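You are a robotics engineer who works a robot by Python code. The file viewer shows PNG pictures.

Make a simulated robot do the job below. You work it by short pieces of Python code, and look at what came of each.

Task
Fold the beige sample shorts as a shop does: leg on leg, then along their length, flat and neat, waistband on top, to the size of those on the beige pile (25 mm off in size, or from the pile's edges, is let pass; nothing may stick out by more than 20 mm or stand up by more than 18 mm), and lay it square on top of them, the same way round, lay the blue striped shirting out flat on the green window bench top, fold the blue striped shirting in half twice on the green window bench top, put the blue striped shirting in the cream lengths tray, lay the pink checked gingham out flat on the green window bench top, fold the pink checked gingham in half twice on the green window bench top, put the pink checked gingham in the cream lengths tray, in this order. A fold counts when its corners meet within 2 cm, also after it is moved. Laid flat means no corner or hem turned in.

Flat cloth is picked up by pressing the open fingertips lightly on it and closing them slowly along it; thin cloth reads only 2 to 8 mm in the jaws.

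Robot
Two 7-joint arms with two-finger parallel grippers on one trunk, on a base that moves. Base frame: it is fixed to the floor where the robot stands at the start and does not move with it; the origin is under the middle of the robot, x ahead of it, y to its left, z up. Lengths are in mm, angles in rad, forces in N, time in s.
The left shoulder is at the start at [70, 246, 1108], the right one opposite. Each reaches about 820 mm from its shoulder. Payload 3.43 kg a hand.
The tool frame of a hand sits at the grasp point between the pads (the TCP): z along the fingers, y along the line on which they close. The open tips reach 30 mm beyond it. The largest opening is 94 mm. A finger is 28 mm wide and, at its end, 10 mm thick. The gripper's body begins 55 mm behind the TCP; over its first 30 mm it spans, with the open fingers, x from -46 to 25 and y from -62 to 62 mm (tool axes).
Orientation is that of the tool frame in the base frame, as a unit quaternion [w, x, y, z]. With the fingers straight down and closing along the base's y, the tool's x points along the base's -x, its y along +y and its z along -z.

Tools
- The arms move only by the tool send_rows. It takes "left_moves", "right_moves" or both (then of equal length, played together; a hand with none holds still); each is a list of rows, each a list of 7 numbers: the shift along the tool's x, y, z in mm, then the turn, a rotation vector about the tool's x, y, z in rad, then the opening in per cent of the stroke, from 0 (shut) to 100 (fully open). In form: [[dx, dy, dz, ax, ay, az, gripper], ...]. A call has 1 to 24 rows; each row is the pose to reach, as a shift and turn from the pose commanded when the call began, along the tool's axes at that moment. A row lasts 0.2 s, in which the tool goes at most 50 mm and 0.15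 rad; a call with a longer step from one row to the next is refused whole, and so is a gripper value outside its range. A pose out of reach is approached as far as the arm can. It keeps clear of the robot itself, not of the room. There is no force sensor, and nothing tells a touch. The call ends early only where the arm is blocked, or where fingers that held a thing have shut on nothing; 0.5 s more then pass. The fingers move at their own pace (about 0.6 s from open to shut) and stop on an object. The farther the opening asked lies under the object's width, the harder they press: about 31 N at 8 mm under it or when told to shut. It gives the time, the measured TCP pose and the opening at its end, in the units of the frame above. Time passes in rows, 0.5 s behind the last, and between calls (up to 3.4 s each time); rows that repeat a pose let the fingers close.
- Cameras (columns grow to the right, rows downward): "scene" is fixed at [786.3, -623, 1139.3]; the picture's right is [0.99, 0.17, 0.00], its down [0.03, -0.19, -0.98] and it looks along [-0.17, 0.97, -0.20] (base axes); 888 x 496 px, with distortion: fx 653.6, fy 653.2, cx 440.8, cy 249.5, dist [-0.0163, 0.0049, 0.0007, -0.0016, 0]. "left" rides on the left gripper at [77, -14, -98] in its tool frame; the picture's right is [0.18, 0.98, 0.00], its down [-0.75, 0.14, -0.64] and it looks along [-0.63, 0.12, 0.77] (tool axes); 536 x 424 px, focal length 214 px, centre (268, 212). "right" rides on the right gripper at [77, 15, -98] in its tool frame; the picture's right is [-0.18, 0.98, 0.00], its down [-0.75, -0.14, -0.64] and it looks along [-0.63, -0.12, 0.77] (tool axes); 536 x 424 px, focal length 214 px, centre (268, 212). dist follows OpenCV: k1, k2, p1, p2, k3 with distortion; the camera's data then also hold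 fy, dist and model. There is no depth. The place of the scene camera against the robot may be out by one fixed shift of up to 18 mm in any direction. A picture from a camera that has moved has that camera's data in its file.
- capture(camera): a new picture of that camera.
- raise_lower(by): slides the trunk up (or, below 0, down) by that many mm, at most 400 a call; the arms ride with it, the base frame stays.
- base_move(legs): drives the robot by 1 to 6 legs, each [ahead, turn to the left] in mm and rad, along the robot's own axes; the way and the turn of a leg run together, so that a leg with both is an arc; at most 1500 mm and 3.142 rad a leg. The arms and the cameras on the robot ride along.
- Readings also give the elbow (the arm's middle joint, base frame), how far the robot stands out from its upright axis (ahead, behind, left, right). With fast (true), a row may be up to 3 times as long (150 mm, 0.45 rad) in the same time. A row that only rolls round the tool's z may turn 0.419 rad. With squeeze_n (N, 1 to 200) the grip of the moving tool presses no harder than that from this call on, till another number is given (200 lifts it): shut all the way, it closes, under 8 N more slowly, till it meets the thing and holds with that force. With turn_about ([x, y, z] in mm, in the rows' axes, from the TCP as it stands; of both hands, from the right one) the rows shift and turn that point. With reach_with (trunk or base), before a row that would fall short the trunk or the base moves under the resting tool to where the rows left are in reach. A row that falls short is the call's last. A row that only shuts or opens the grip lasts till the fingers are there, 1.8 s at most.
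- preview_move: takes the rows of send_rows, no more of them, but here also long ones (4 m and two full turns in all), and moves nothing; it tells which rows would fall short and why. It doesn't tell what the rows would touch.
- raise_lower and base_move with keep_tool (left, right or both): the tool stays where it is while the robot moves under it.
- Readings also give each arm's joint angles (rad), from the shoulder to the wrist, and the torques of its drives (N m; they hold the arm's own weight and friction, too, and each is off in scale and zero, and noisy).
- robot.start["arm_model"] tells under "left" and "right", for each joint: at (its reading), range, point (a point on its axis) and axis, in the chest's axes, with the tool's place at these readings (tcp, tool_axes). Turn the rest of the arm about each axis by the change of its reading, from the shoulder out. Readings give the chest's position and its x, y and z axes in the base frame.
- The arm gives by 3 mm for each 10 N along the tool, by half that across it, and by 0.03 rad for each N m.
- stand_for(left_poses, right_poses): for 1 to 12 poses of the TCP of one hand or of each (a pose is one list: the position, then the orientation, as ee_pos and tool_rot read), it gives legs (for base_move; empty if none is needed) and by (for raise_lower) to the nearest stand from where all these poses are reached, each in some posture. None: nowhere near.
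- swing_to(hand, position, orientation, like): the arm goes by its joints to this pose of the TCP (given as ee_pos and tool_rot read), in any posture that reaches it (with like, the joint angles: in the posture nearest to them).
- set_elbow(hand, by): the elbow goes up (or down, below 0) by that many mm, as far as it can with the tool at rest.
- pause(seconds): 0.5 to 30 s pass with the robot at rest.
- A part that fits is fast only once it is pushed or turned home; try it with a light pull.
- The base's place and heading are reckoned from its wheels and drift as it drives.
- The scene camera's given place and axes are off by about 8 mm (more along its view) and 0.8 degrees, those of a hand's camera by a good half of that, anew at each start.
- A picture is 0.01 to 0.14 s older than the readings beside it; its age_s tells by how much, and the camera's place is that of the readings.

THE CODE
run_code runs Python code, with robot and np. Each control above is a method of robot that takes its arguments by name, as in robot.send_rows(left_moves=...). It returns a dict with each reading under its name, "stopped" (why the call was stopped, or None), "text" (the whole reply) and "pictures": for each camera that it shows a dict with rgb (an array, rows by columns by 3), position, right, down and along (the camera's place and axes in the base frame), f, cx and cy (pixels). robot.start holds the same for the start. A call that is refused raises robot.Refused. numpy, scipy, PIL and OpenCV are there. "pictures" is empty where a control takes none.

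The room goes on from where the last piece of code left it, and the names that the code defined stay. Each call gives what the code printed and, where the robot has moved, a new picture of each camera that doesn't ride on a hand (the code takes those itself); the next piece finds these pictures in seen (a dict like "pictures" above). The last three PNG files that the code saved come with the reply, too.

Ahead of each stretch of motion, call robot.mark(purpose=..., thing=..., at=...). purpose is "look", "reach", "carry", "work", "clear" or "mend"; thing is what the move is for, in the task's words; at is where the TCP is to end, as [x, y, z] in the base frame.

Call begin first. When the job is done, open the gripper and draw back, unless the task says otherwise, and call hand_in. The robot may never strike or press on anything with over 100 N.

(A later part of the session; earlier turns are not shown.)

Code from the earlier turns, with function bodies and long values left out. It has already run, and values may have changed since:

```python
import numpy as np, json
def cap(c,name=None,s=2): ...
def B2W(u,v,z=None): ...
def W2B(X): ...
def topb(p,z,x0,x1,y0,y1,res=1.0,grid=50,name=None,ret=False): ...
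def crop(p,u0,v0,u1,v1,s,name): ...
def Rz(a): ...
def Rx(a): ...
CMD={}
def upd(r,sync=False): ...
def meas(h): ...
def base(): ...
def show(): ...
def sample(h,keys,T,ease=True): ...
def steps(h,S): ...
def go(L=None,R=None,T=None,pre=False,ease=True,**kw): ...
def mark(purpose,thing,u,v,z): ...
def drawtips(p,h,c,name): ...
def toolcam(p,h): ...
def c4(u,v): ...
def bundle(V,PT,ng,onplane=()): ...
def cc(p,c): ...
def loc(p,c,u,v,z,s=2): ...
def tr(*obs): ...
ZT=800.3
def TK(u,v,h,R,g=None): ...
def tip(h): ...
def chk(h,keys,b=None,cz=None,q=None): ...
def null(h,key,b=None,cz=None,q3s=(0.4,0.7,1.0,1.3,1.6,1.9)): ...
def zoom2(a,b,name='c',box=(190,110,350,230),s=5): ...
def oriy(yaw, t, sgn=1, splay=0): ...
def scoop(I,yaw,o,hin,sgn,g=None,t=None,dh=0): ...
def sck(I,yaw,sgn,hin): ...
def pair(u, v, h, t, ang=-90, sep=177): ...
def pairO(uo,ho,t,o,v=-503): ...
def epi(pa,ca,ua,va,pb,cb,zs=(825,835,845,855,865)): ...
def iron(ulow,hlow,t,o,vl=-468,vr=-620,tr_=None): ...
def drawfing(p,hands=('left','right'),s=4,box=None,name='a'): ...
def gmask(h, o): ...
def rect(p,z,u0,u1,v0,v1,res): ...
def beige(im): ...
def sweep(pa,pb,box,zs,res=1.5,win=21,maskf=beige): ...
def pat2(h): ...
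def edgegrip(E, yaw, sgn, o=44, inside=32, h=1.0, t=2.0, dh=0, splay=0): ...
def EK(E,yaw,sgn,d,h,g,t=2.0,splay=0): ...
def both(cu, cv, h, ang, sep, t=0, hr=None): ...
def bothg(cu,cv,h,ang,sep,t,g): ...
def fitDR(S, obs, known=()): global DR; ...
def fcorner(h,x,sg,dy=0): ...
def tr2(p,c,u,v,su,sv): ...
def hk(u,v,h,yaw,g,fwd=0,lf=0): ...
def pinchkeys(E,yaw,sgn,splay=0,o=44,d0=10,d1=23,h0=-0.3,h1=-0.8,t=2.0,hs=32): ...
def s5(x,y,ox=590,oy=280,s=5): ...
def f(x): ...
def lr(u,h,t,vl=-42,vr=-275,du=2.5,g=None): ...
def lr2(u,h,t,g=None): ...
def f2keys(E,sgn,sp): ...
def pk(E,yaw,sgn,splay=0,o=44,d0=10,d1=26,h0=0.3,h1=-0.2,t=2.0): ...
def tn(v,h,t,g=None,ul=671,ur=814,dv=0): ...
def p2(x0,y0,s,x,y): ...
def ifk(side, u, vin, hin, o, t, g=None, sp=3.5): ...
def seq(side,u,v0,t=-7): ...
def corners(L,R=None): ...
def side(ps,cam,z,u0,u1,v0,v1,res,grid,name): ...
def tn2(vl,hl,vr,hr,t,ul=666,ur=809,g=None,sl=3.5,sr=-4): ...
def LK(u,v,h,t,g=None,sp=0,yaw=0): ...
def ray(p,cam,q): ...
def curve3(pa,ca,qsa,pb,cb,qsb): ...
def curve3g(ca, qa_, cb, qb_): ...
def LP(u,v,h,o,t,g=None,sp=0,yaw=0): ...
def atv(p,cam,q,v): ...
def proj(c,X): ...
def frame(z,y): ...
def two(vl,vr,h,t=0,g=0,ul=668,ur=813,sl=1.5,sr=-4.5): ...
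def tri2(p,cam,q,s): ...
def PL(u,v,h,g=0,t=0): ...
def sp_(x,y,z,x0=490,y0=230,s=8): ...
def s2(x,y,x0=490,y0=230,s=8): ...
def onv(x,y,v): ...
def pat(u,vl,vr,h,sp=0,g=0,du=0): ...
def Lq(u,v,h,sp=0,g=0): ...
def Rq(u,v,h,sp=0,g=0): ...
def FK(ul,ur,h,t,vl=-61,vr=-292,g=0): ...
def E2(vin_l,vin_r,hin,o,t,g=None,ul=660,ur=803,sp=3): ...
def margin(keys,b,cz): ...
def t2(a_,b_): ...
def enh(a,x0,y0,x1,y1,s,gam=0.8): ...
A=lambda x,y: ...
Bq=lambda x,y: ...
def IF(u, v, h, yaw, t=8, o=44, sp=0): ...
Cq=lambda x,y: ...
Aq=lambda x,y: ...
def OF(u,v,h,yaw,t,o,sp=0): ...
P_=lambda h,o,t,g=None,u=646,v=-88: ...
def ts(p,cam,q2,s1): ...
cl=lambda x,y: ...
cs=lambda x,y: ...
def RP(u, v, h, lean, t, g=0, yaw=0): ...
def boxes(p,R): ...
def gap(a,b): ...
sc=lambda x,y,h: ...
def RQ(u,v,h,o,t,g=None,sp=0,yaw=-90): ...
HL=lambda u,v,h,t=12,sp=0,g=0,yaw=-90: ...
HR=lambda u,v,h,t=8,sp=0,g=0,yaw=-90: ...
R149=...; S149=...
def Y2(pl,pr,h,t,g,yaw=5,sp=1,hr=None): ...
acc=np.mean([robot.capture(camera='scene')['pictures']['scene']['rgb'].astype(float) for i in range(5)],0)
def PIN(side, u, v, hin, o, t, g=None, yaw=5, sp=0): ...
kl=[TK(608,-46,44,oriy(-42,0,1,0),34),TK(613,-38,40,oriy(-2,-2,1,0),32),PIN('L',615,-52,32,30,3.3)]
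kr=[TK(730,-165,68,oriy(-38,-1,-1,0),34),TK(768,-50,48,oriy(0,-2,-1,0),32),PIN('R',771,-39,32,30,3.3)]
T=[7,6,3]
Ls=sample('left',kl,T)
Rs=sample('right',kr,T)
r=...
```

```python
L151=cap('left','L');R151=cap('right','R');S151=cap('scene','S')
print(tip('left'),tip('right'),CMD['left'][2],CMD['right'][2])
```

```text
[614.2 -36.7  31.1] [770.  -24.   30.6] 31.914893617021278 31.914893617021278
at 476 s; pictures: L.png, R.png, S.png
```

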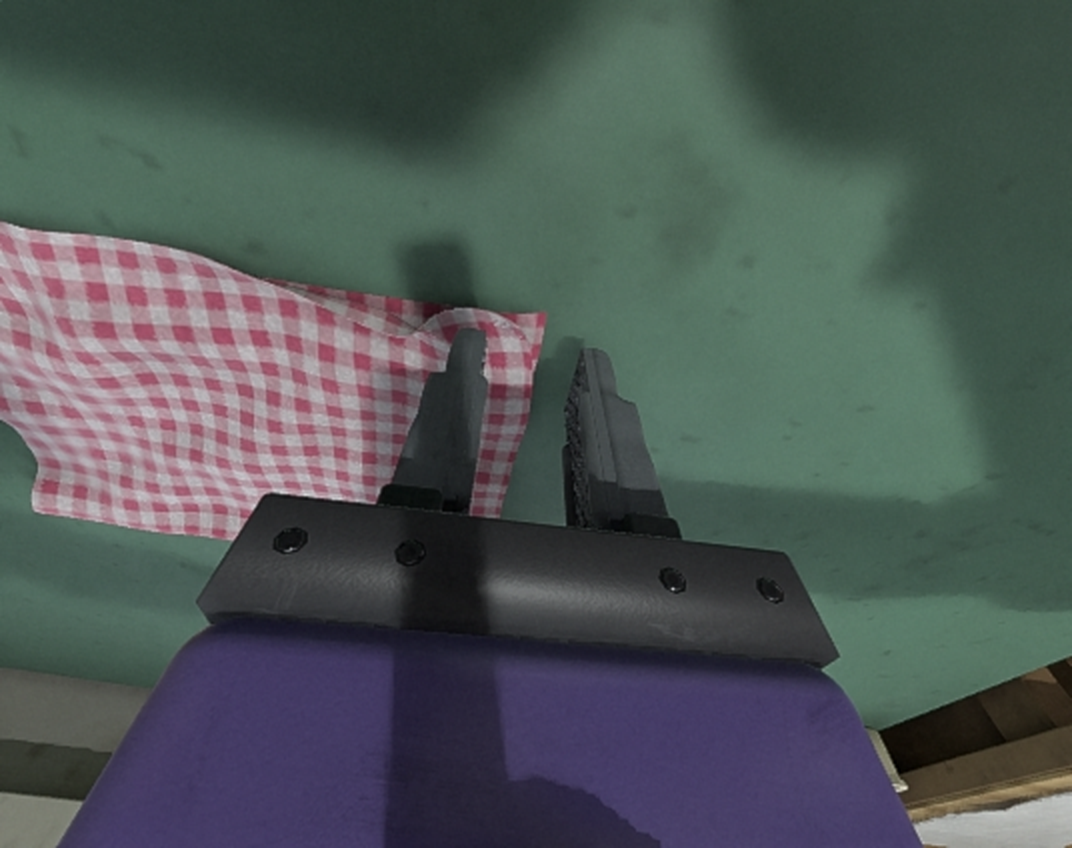

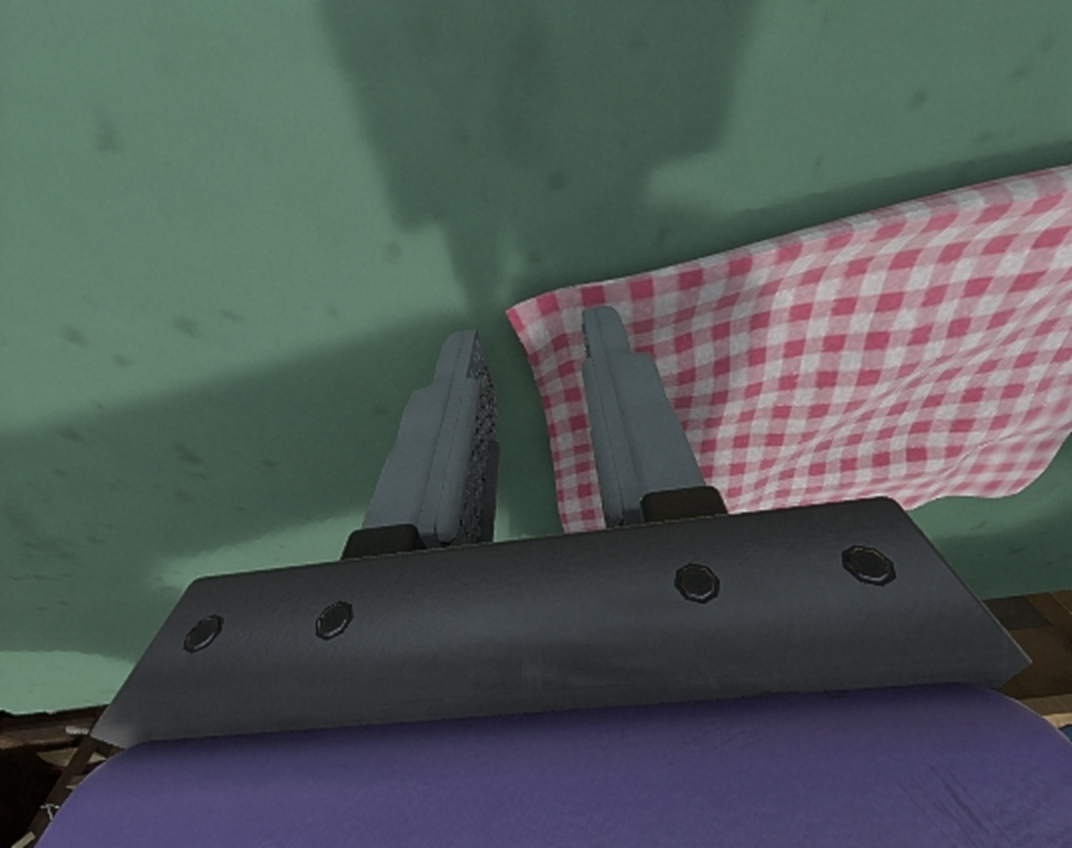

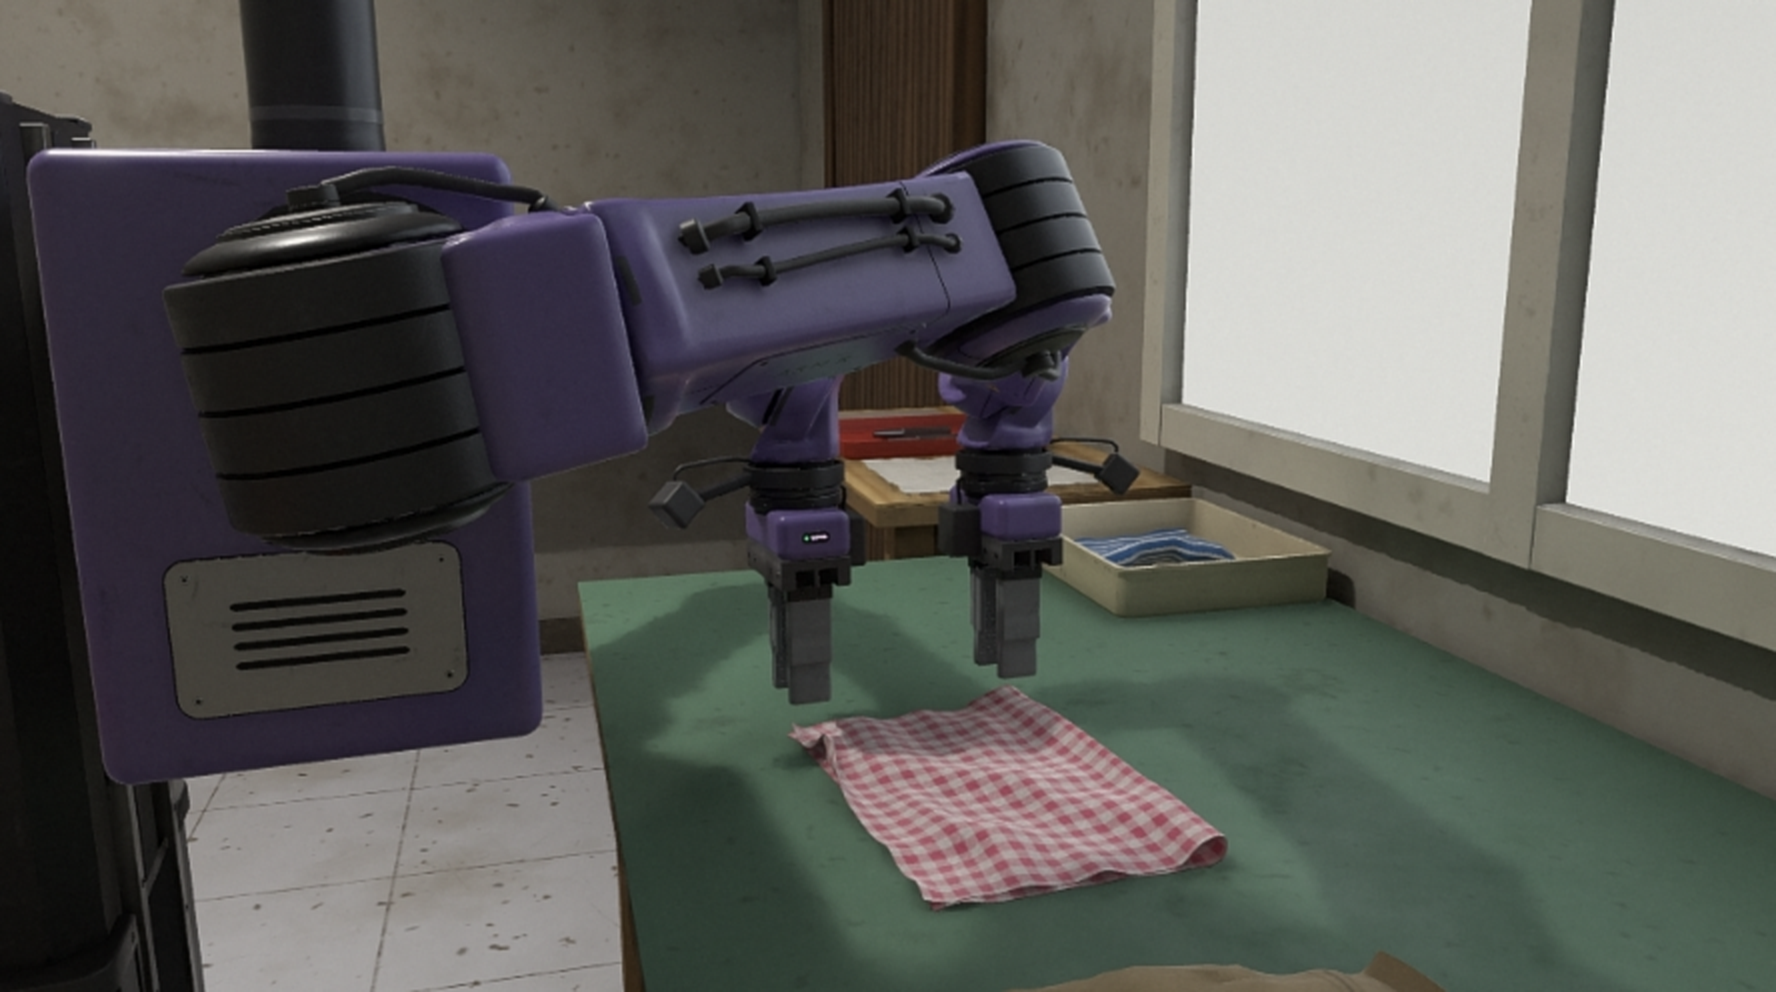

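```python
def avg(c,n=6):
    ps=[robot.capture(camera=c)['pictures'][c] for _ in range(n)]
    return np.mean([p['rgb'].astype(float) for p in ps],0),ps[-1]
aL,L151=avg('left');aS,S151=avg('scene');aR,R151=avg('right')
enh(aL,120,120,320,220,7).save('a.png');enh(aS,380,335,460,405,14).save('b.png');enh(aR,230,120,370,220,9).save('c.png')
print(loc(L151,'left',545,313,ZT+1),loc(L151,'left',533,377,ZT+2),loc(R151,'right',506,313,ZT+4),loc(R151,'right',541,385,ZT+2))
```

```text
[603.9 -35.6 801.3] [634.2 -32.2 802.3] [773.5 -14.3 804.3] [739.5 -24.1 802.3]
at 476 s; pictures: a.png, b.png, c.png
```

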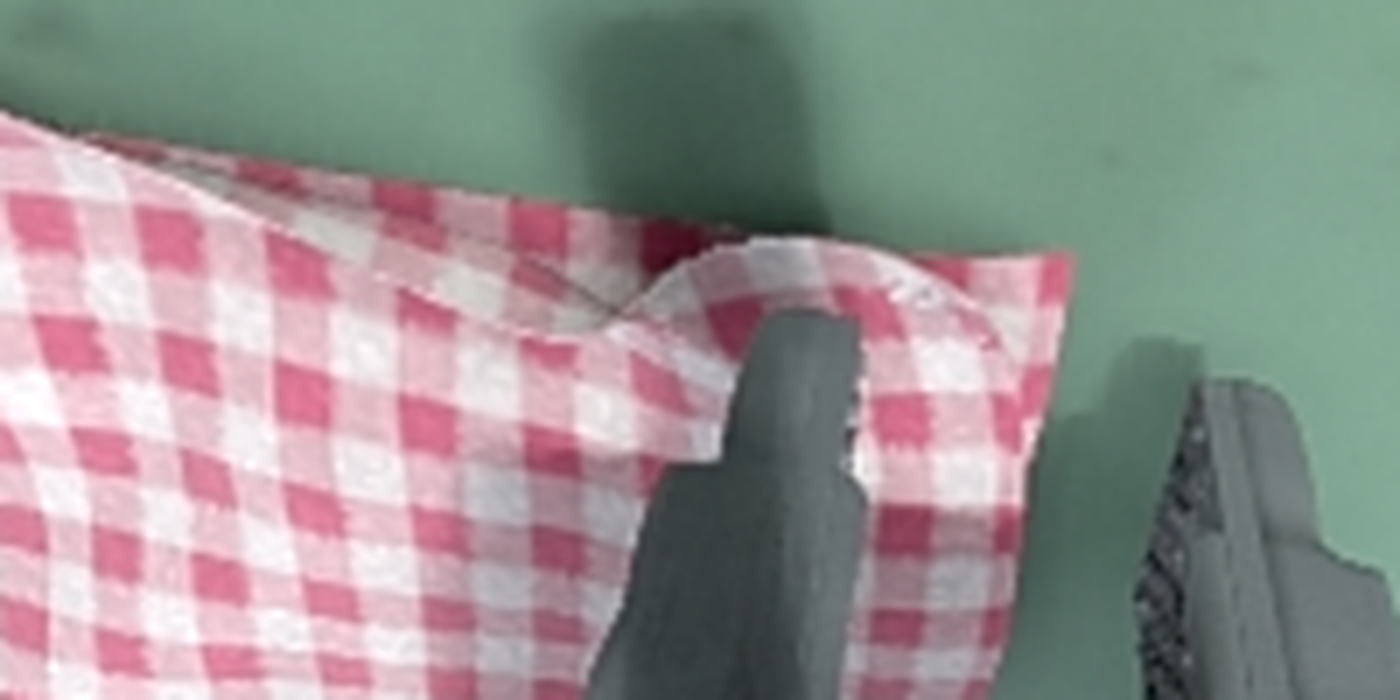

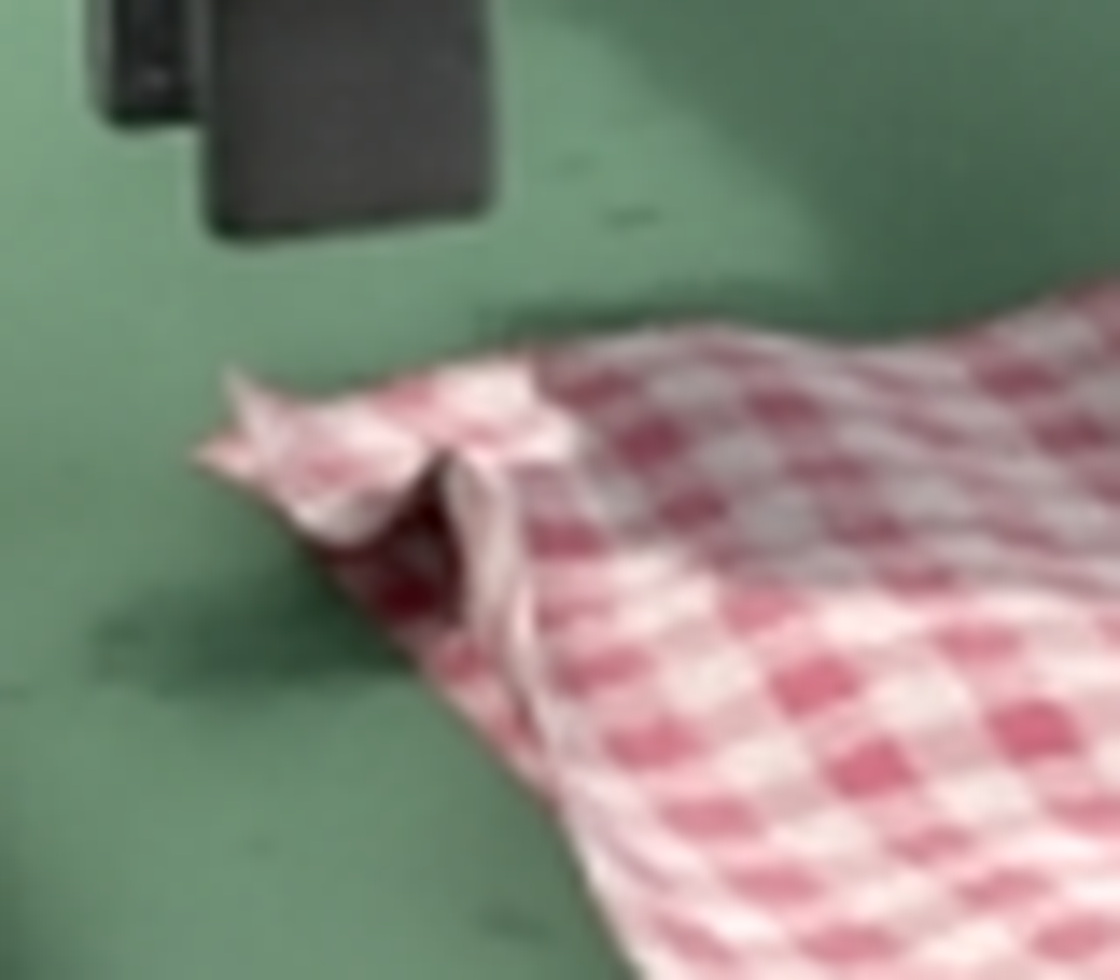

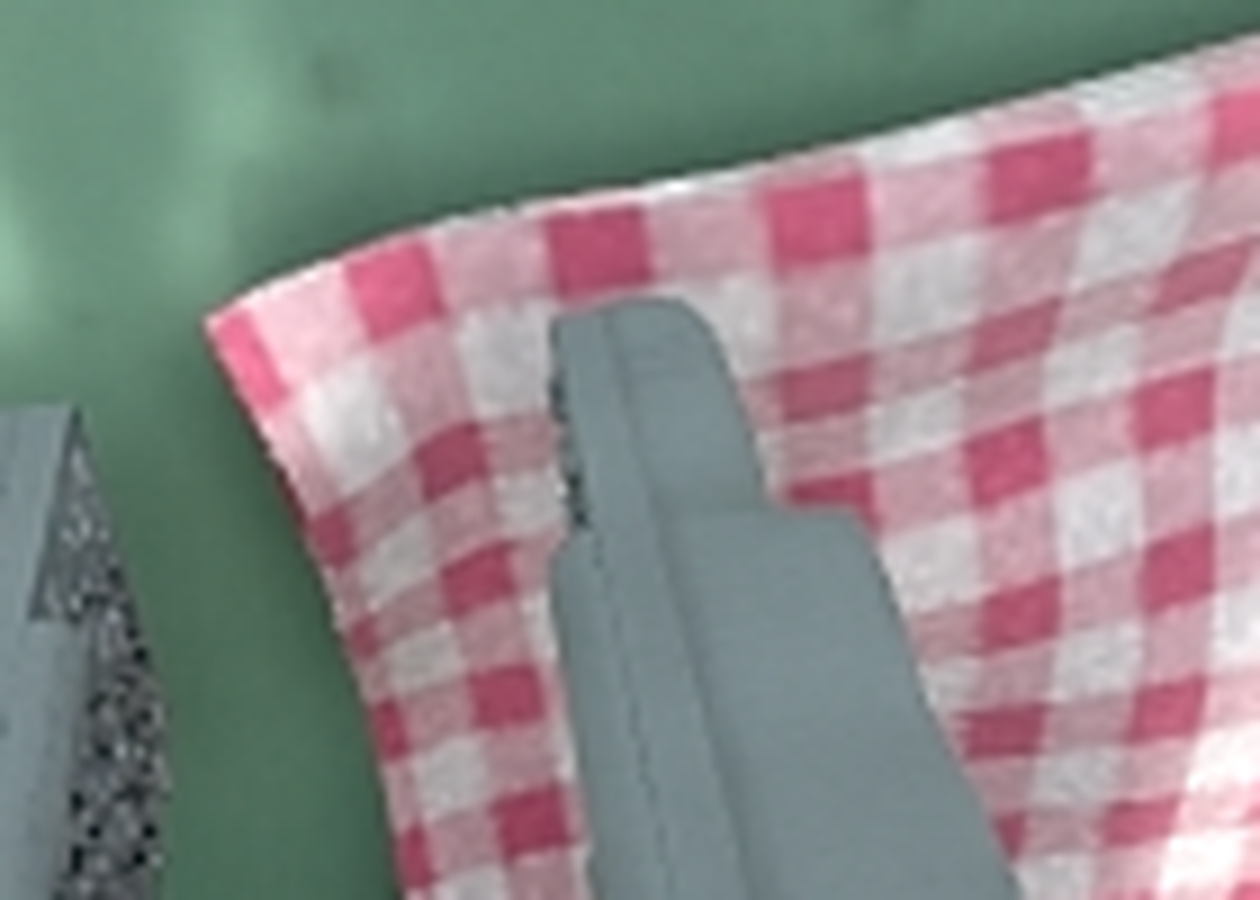

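```python
print(ts(R151,'right',(506,313),(501.5,343.5)))
PL=(615,-53.5);PR=(771,-39.5)
Lk=[PIN('L',615.5,-56.5,14,30,3.3),PIN('L',615,-54,4,30,3.3),PIN('L',*PL,1.5,30,3.3)]
Rk=[PIN('R',771,-39.5,14,30,3.3),PIN('R',*PR,4,30,3.3),PIN('R',*PR,1.5,30,3.3)]
T=[2,2,2]
r=go(Lk,Rk,T,pre=True);print('short' in r['text'])
mark('reach','pink checked gingham',615,-38,ZT+31)
r=go(Lk,Rk,T);print(r['stopped'],tip('left'),tip('right'),r['left_opening'] if 'left_opening' in r else [k for k in r.keys()])
aL,L152=avg('left');aS,S152=avg('scene');aR,R152=avg('right')
enh(aL,170,120,330,220,8).save('a.png');enh(aS,380,320,540,405,8).save('b.png');enh(aR,200,110,360,210,8).save('c.png')
```

```text
(array([775.1, -13.6,  12.6]), [2.4, 2.4])
rows 6 {'left': [9.455, 0.0], 'right': [9.26, 0.0]}
every row is in reach
False
rows 6 {'left': [9.455, 0.0], 'right': [9.26, 0.0]}
t 477.6 stopped None base [ 301.1 -192.5    4.7] chest z 1103.7
left [613.9 -36.8 831.3] err [0.4 0.1 0.4] rot err [0.2 0.  0.1] open 28.9 q [1.38, 0.96, 1.46, 2.39, -1.33, -1.7, 1.96] elbow [ 516.  293. 1064.]
right [770.1 -22.4 831.7] err [0.5 0.4 0.8] rot err [0.  0.2 0.1] open 30.8 q [1.68, -0.26, 1.13, 1.03, -0.79, -1.54, -1.48] elbow [ 655. -311. 1121.]
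None [614.1 -38.4   1. ] [770.1 -24.2   1.4] 28.9
at 478 s; pictures: scene, a.png, b.png, c.png
```

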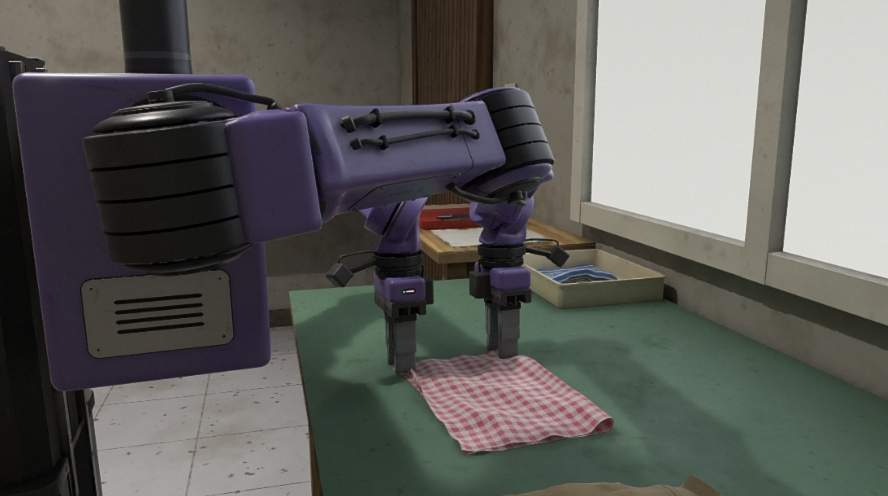

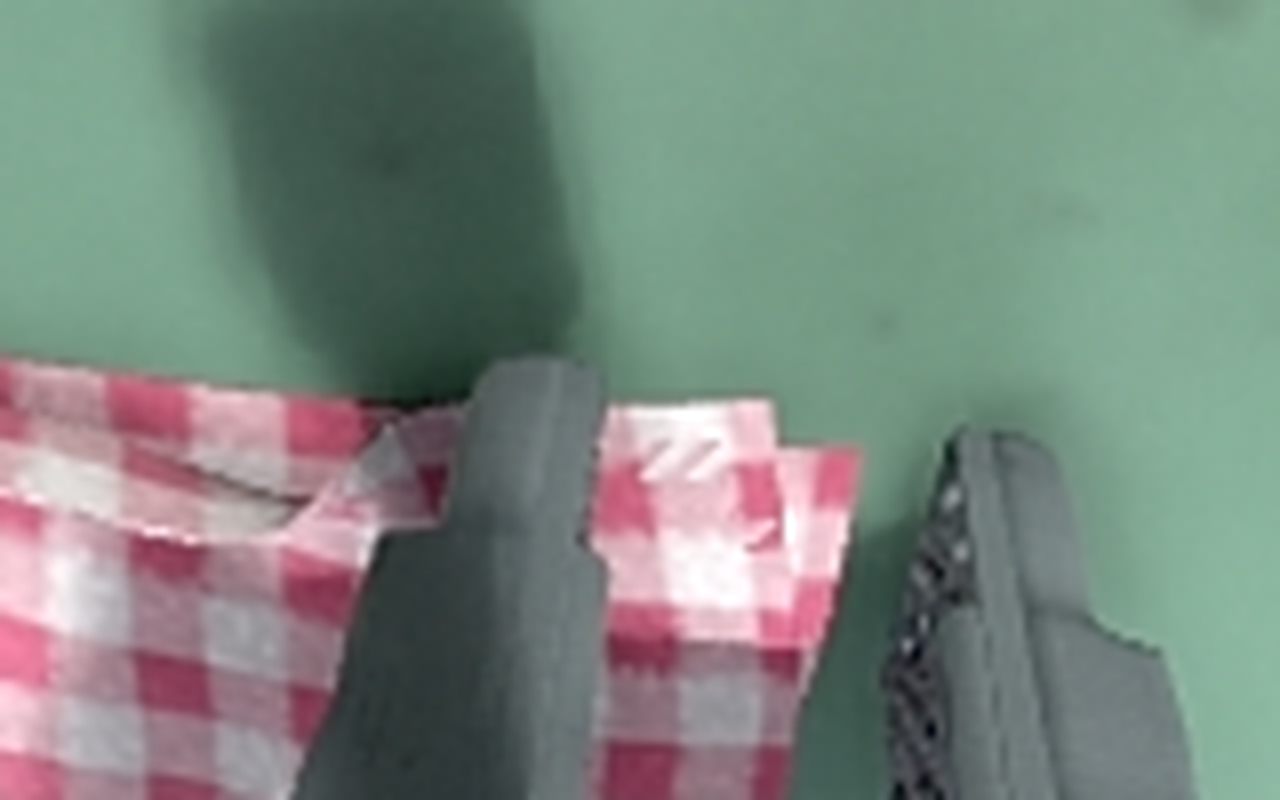

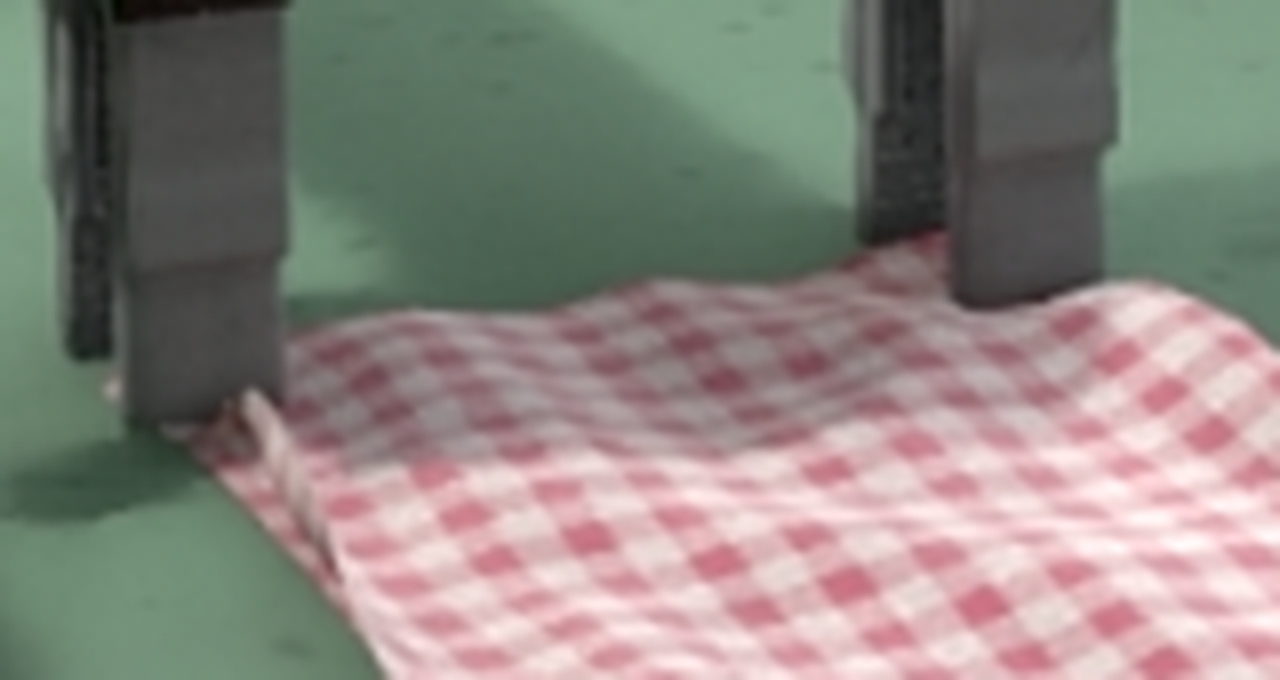

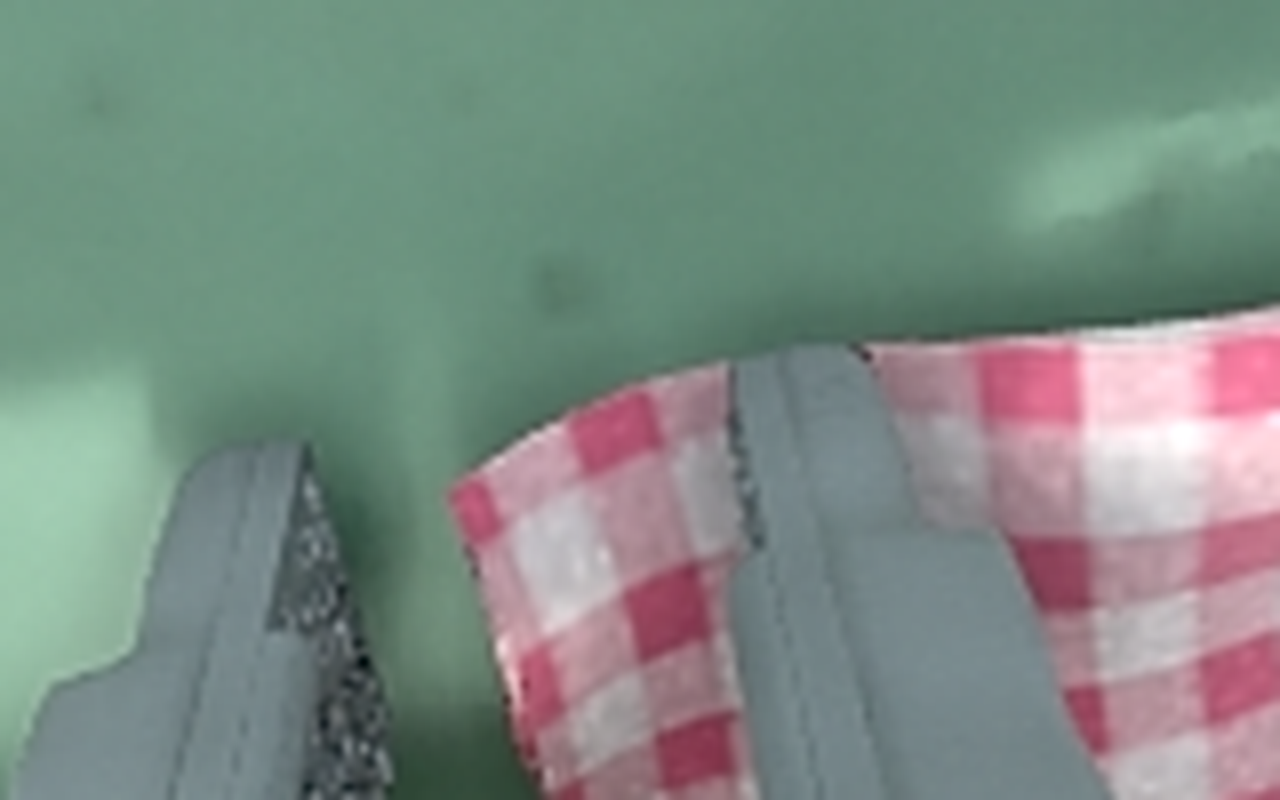

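```python
Lk=[PIN('L',*PL,1.5,24,4.2),PIN('L',*PL,1.5,18,5.4),PIN('L',*PL,1.5,13,5.4)]
Rk=[PIN('R',*PR,1.5,24,4.2),PIN('R',*PR,1.5,18,5.4),PIN('R',*PR,1.5,13,5.4)]
T=[2,2,2]
r=go(Lk,Rk,T,pre=True,ease=False);print('short' in r['text'])
r=go(Lk,Rk,T,ease=False);print(r['stopped'],tip('left'),tip('right'))
aL,L153=avg('left');aS,S153=avg('scene');aR,R153=avg('right')
enh(aL,190,120,330,220,9).save('a.png');enh(aS,380,320,540,405,8).save('b.png');enh(aR,200,120,340,220,9).save('c.png')
```

```text
rows 6 {'left': [1.269, 0.01], 'right': [1.269, 0.01]}
every row is in reach
False
rows 6 {'left': [1.269, 0.01], 'right': [1.269, 0.01]}
t 479.4 stopped None base [ 301.1 -192.5    4.7] chest z 1102.8
left [614.1 -43.2 831.5] err [-0.1  1.   0.4] rot err [-0.1 -0.1  0.2] open 13.5 q [1.36, 0.96, 1.47, 2.39, -1.34, -1.65, 1.95] elbow [ 515.  293. 1061.]
right [770.4 -29.7 831.6] err [0.2 0.5 0.5] rot err [ 0.2 -0.  -0.1] open 12.7 q [1.68, -0.25, 1.14, 1.04, -0.8, -1.58, -1.45] elbow [ 656. -313. 1121.]
None [614.4 -46.1   1.3] [770.6 -32.4   1.4]
at 479 s; pictures: scene, a.png, b.png, c.png
```

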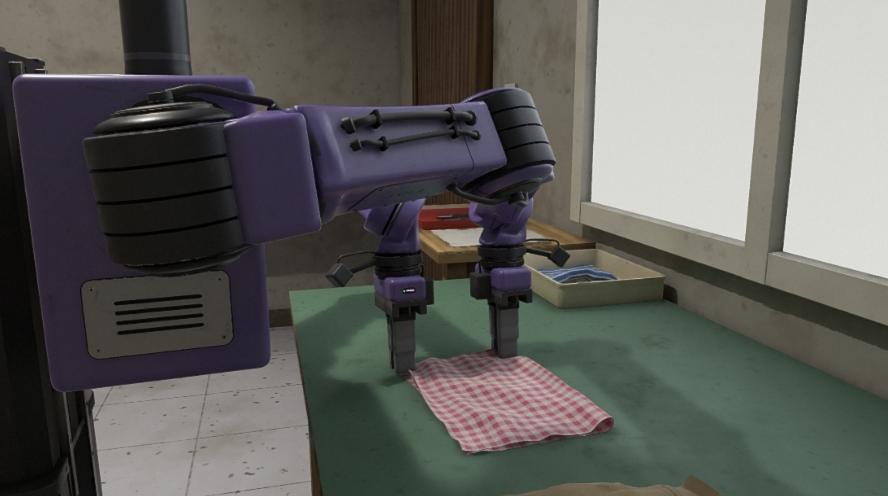

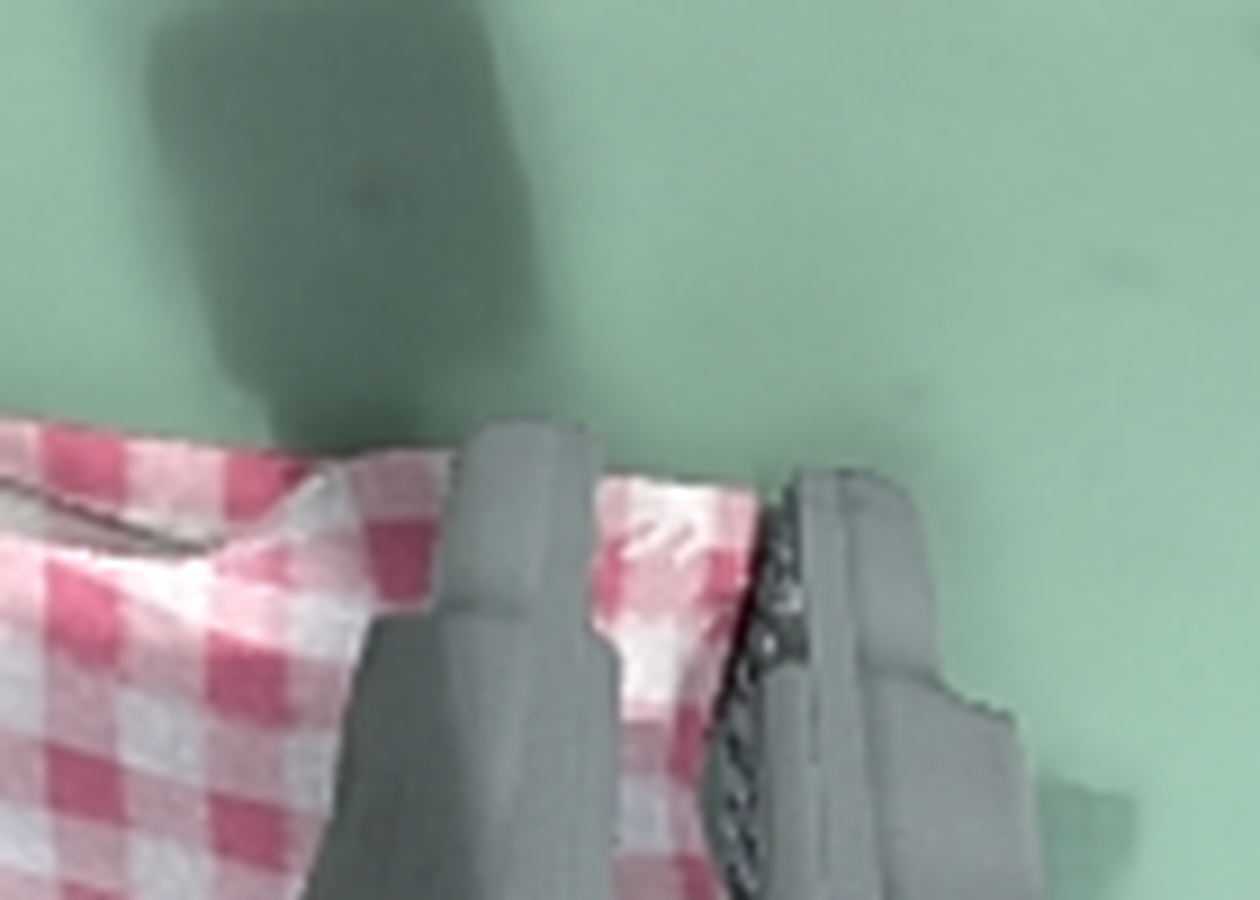

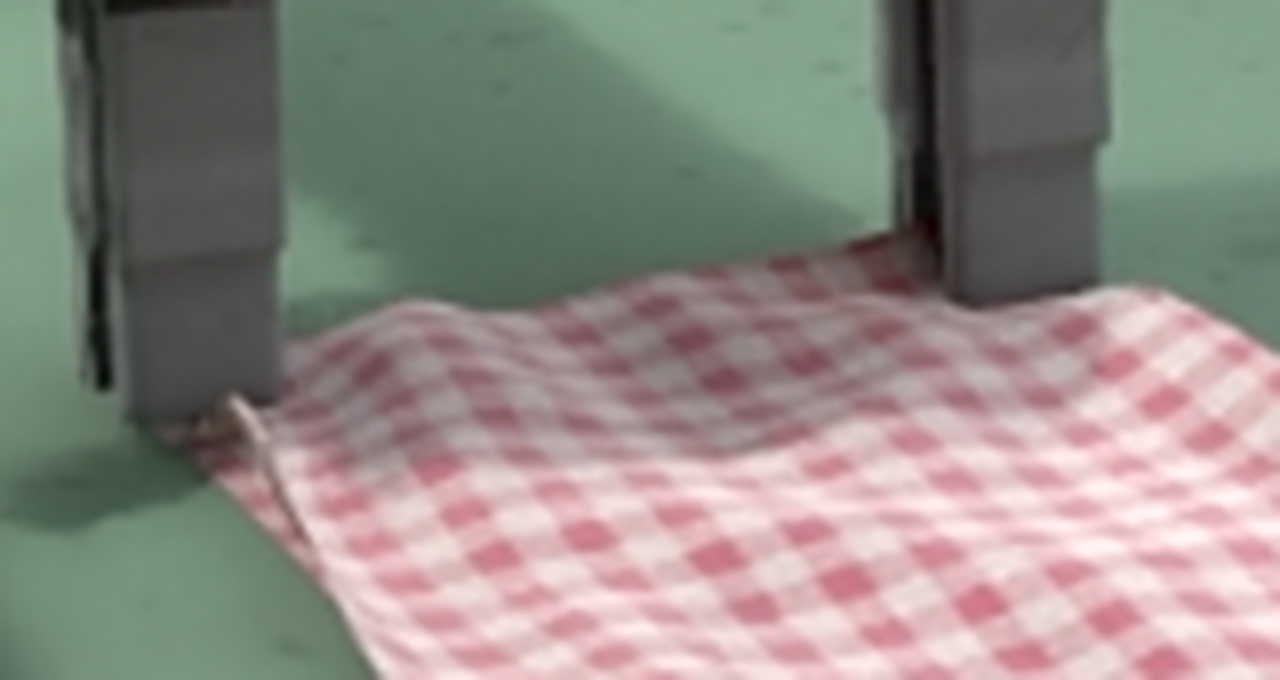

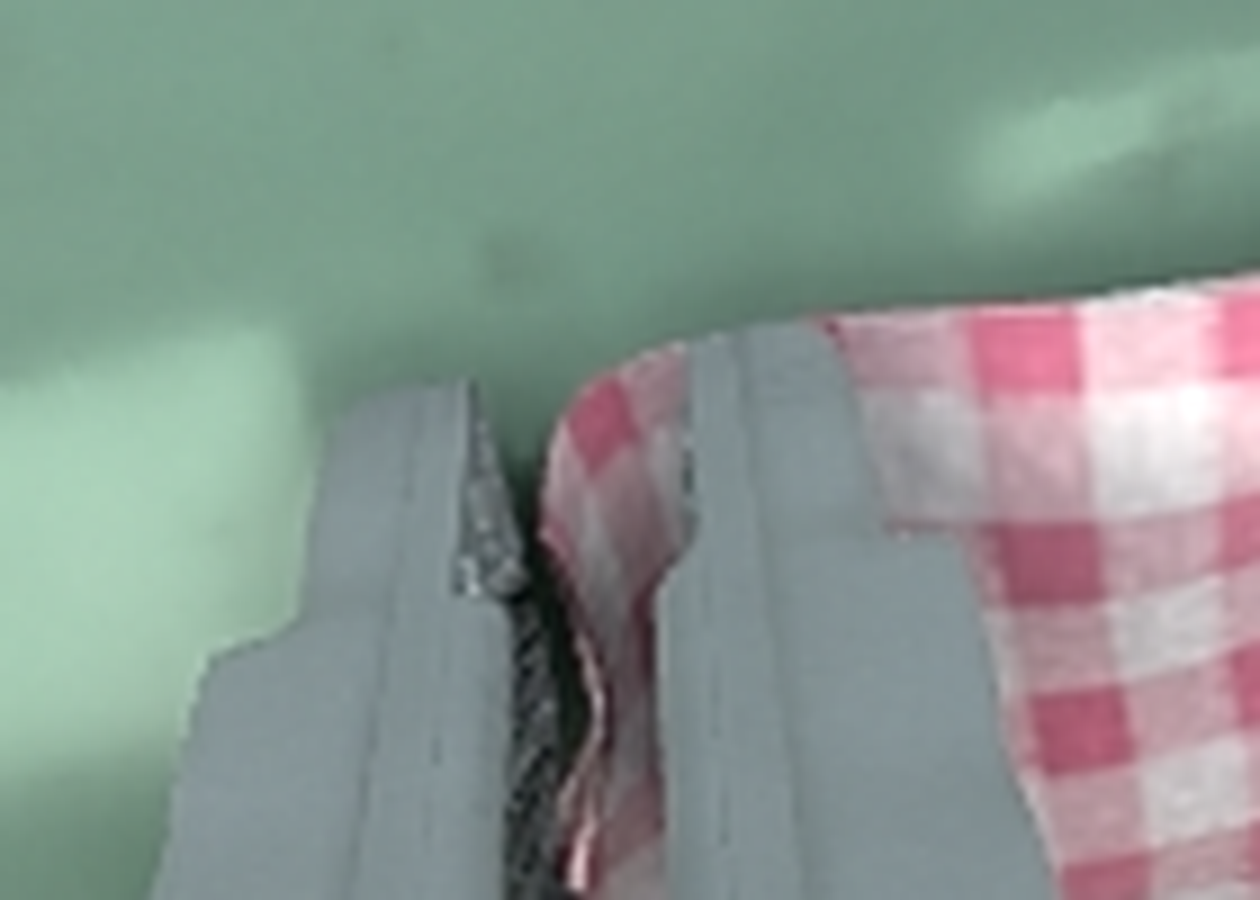

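```python
aL,L153=avg('left',16)
enh(aL,240,160,300,262,12,0.55).save('a.png');enh(aL,200,140,340,280,8,0.7).save('b.png')
aS,S153=avg('scene',12);enh(aS,380,345,440,390,20,0.6).save('c.png')
```

```text
at 479 s; pictures: a.png, b.png, c.png
```

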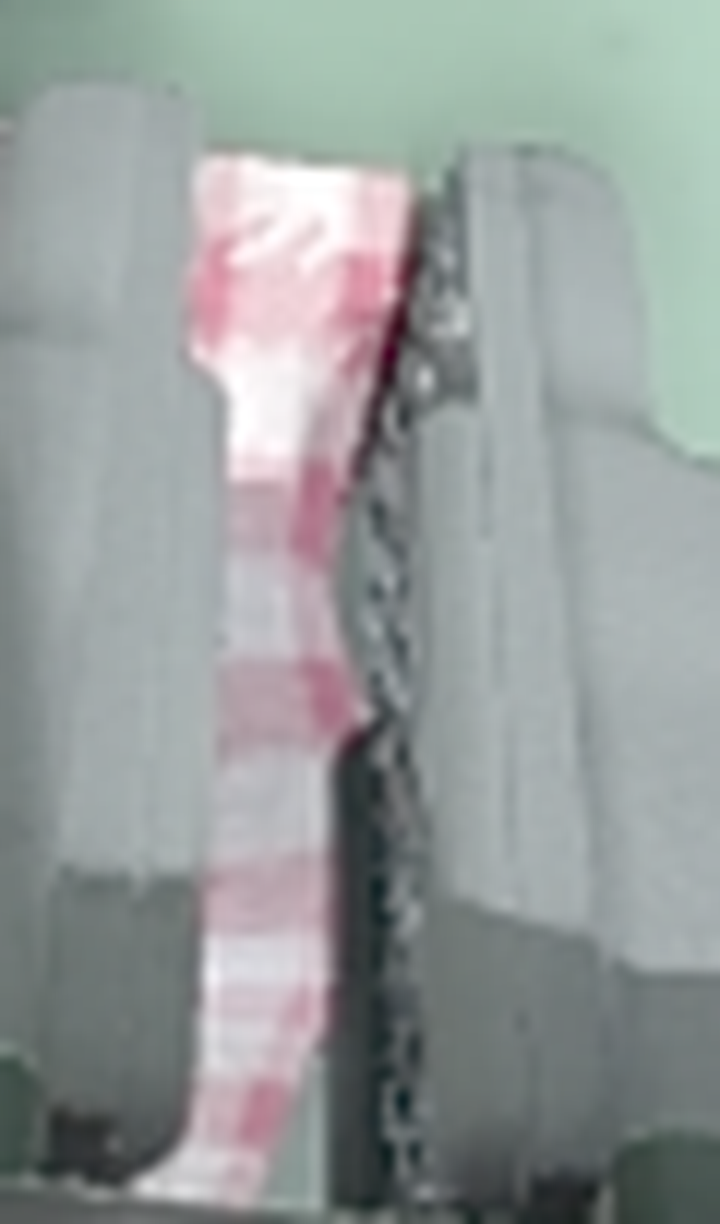

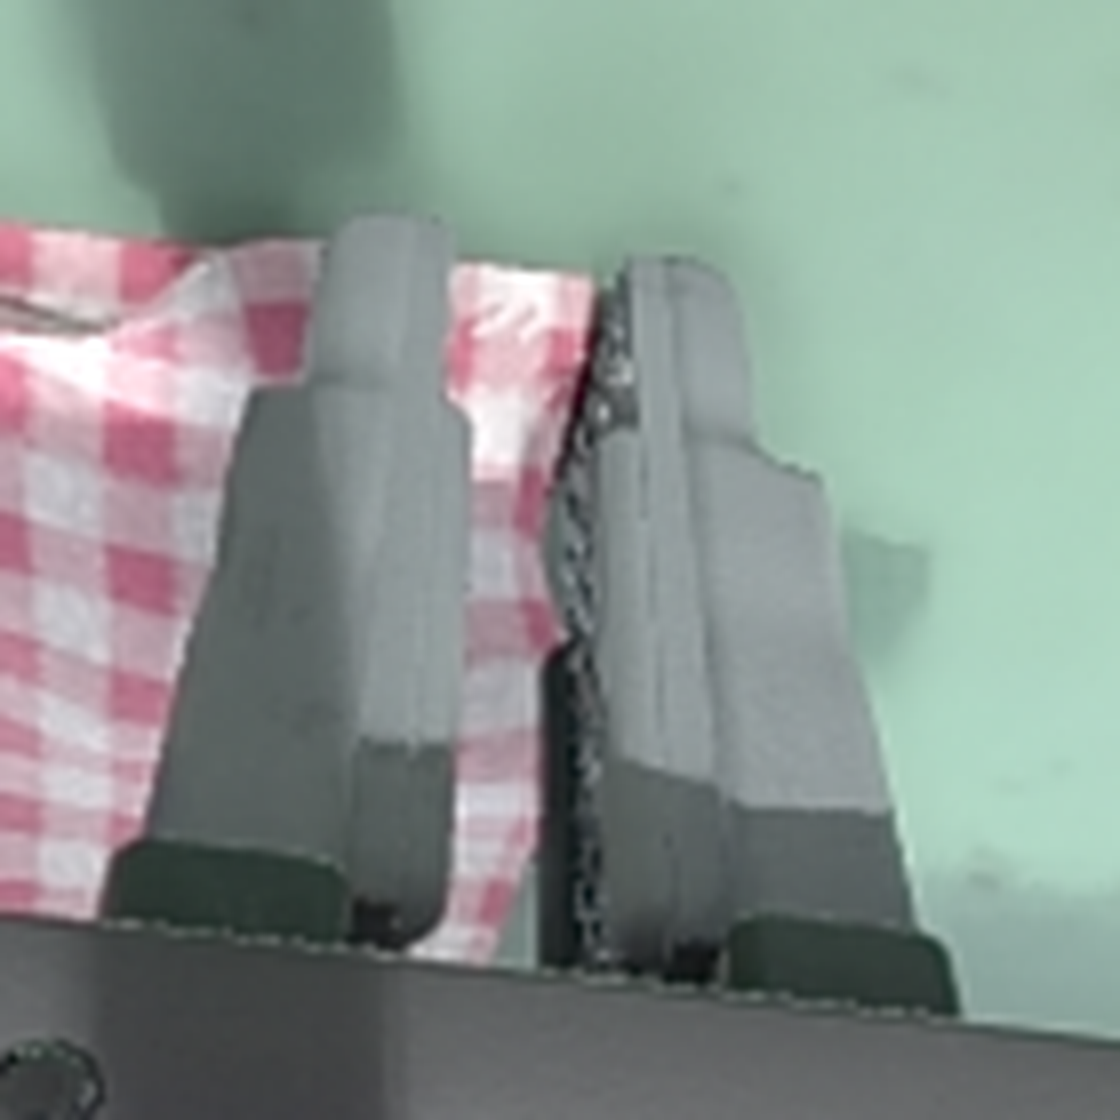

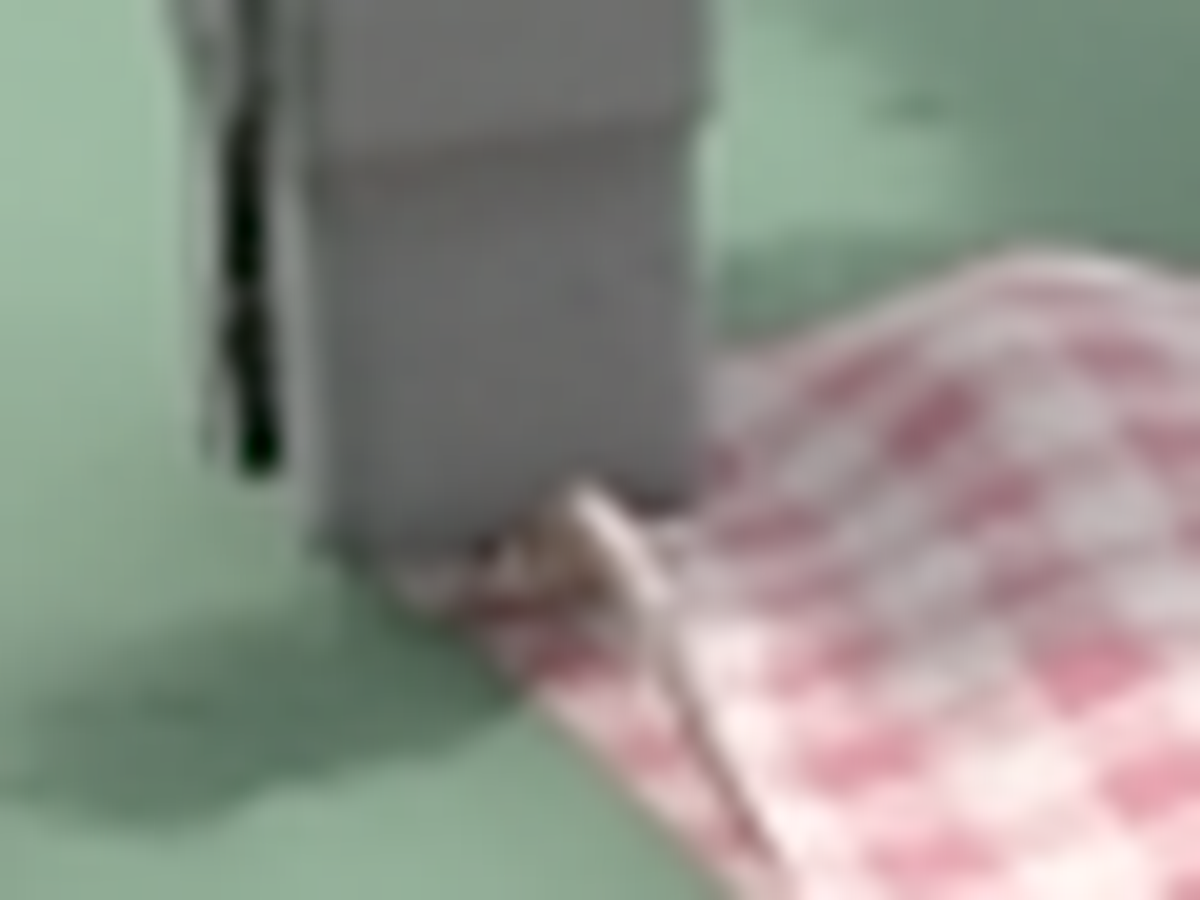

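```python
def padpt(p,cam,x,y,ysgn,o):
    # intersect pixel ray (1x px) with the pad plane; return tool coords
    c=cc(p,cam);P,R=meas(cam)
    d=np.array(c['along'])+(x-c['cx'])/c['f']*np.array(c['right'])+(y-c['cy'])/c['f']*np.array(c['down'])
    C=W2B(c['position']);d=W2B(np.array(c['position'])+d)-C
    Ct=R.T@(C-P);dt=R.T@d
    s=(ysgn*o/2-Ct[1])/dt[1];return (Ct+s*dt).round(1)
def toolpx(p,cam,pt):
    c=cc(p,cam);P,R=meas(cam);X=P+R@np.array(pt,float);Xw=np.array(B2W(*X));d=Xw-np.array(c['position'])
    return np.array([c['cx']+c['f']*d@c['right']/(d@c['along']),c['cy']+c['f']*d@c['down']/(d@c['along'])])
from PIL import ImageDraw
im=enh(aL,240,160,300,230,16,0.6);dr=ImageDraw.Draw(im)
for y in(-6.75,6.75):
  for z,col in((30,'blue'),(25,'yellow'),(20,'cyan'),(15,'black')):
    a=toolpx(L153,'left',(14,y,z));b=toolpx(L153,'left',(-14,y,z))
    dr.line([((a[0]+.5-240)*16,(a[1]+.5-160)*16),((b[0]+.5-240)*16,(b[1]+.5-160)*16)],fill=col,width=1)
im.save('a.png')
for x,y in((410,175),(390,350),(345,490),(325,570),(370,720)):
    print(padpt(L153,'left',240+x/12-.5,160+y/12-.5,1,13.5))
```

```text
[-0.2  6.8 50.1]
[-7.6  6.8 40.2]
[-23.6   6.8  45.9]
[-31.5   6.8  46.5]
[-15.5   6.8  12.6]
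at 479 s; pictures: a.png
```

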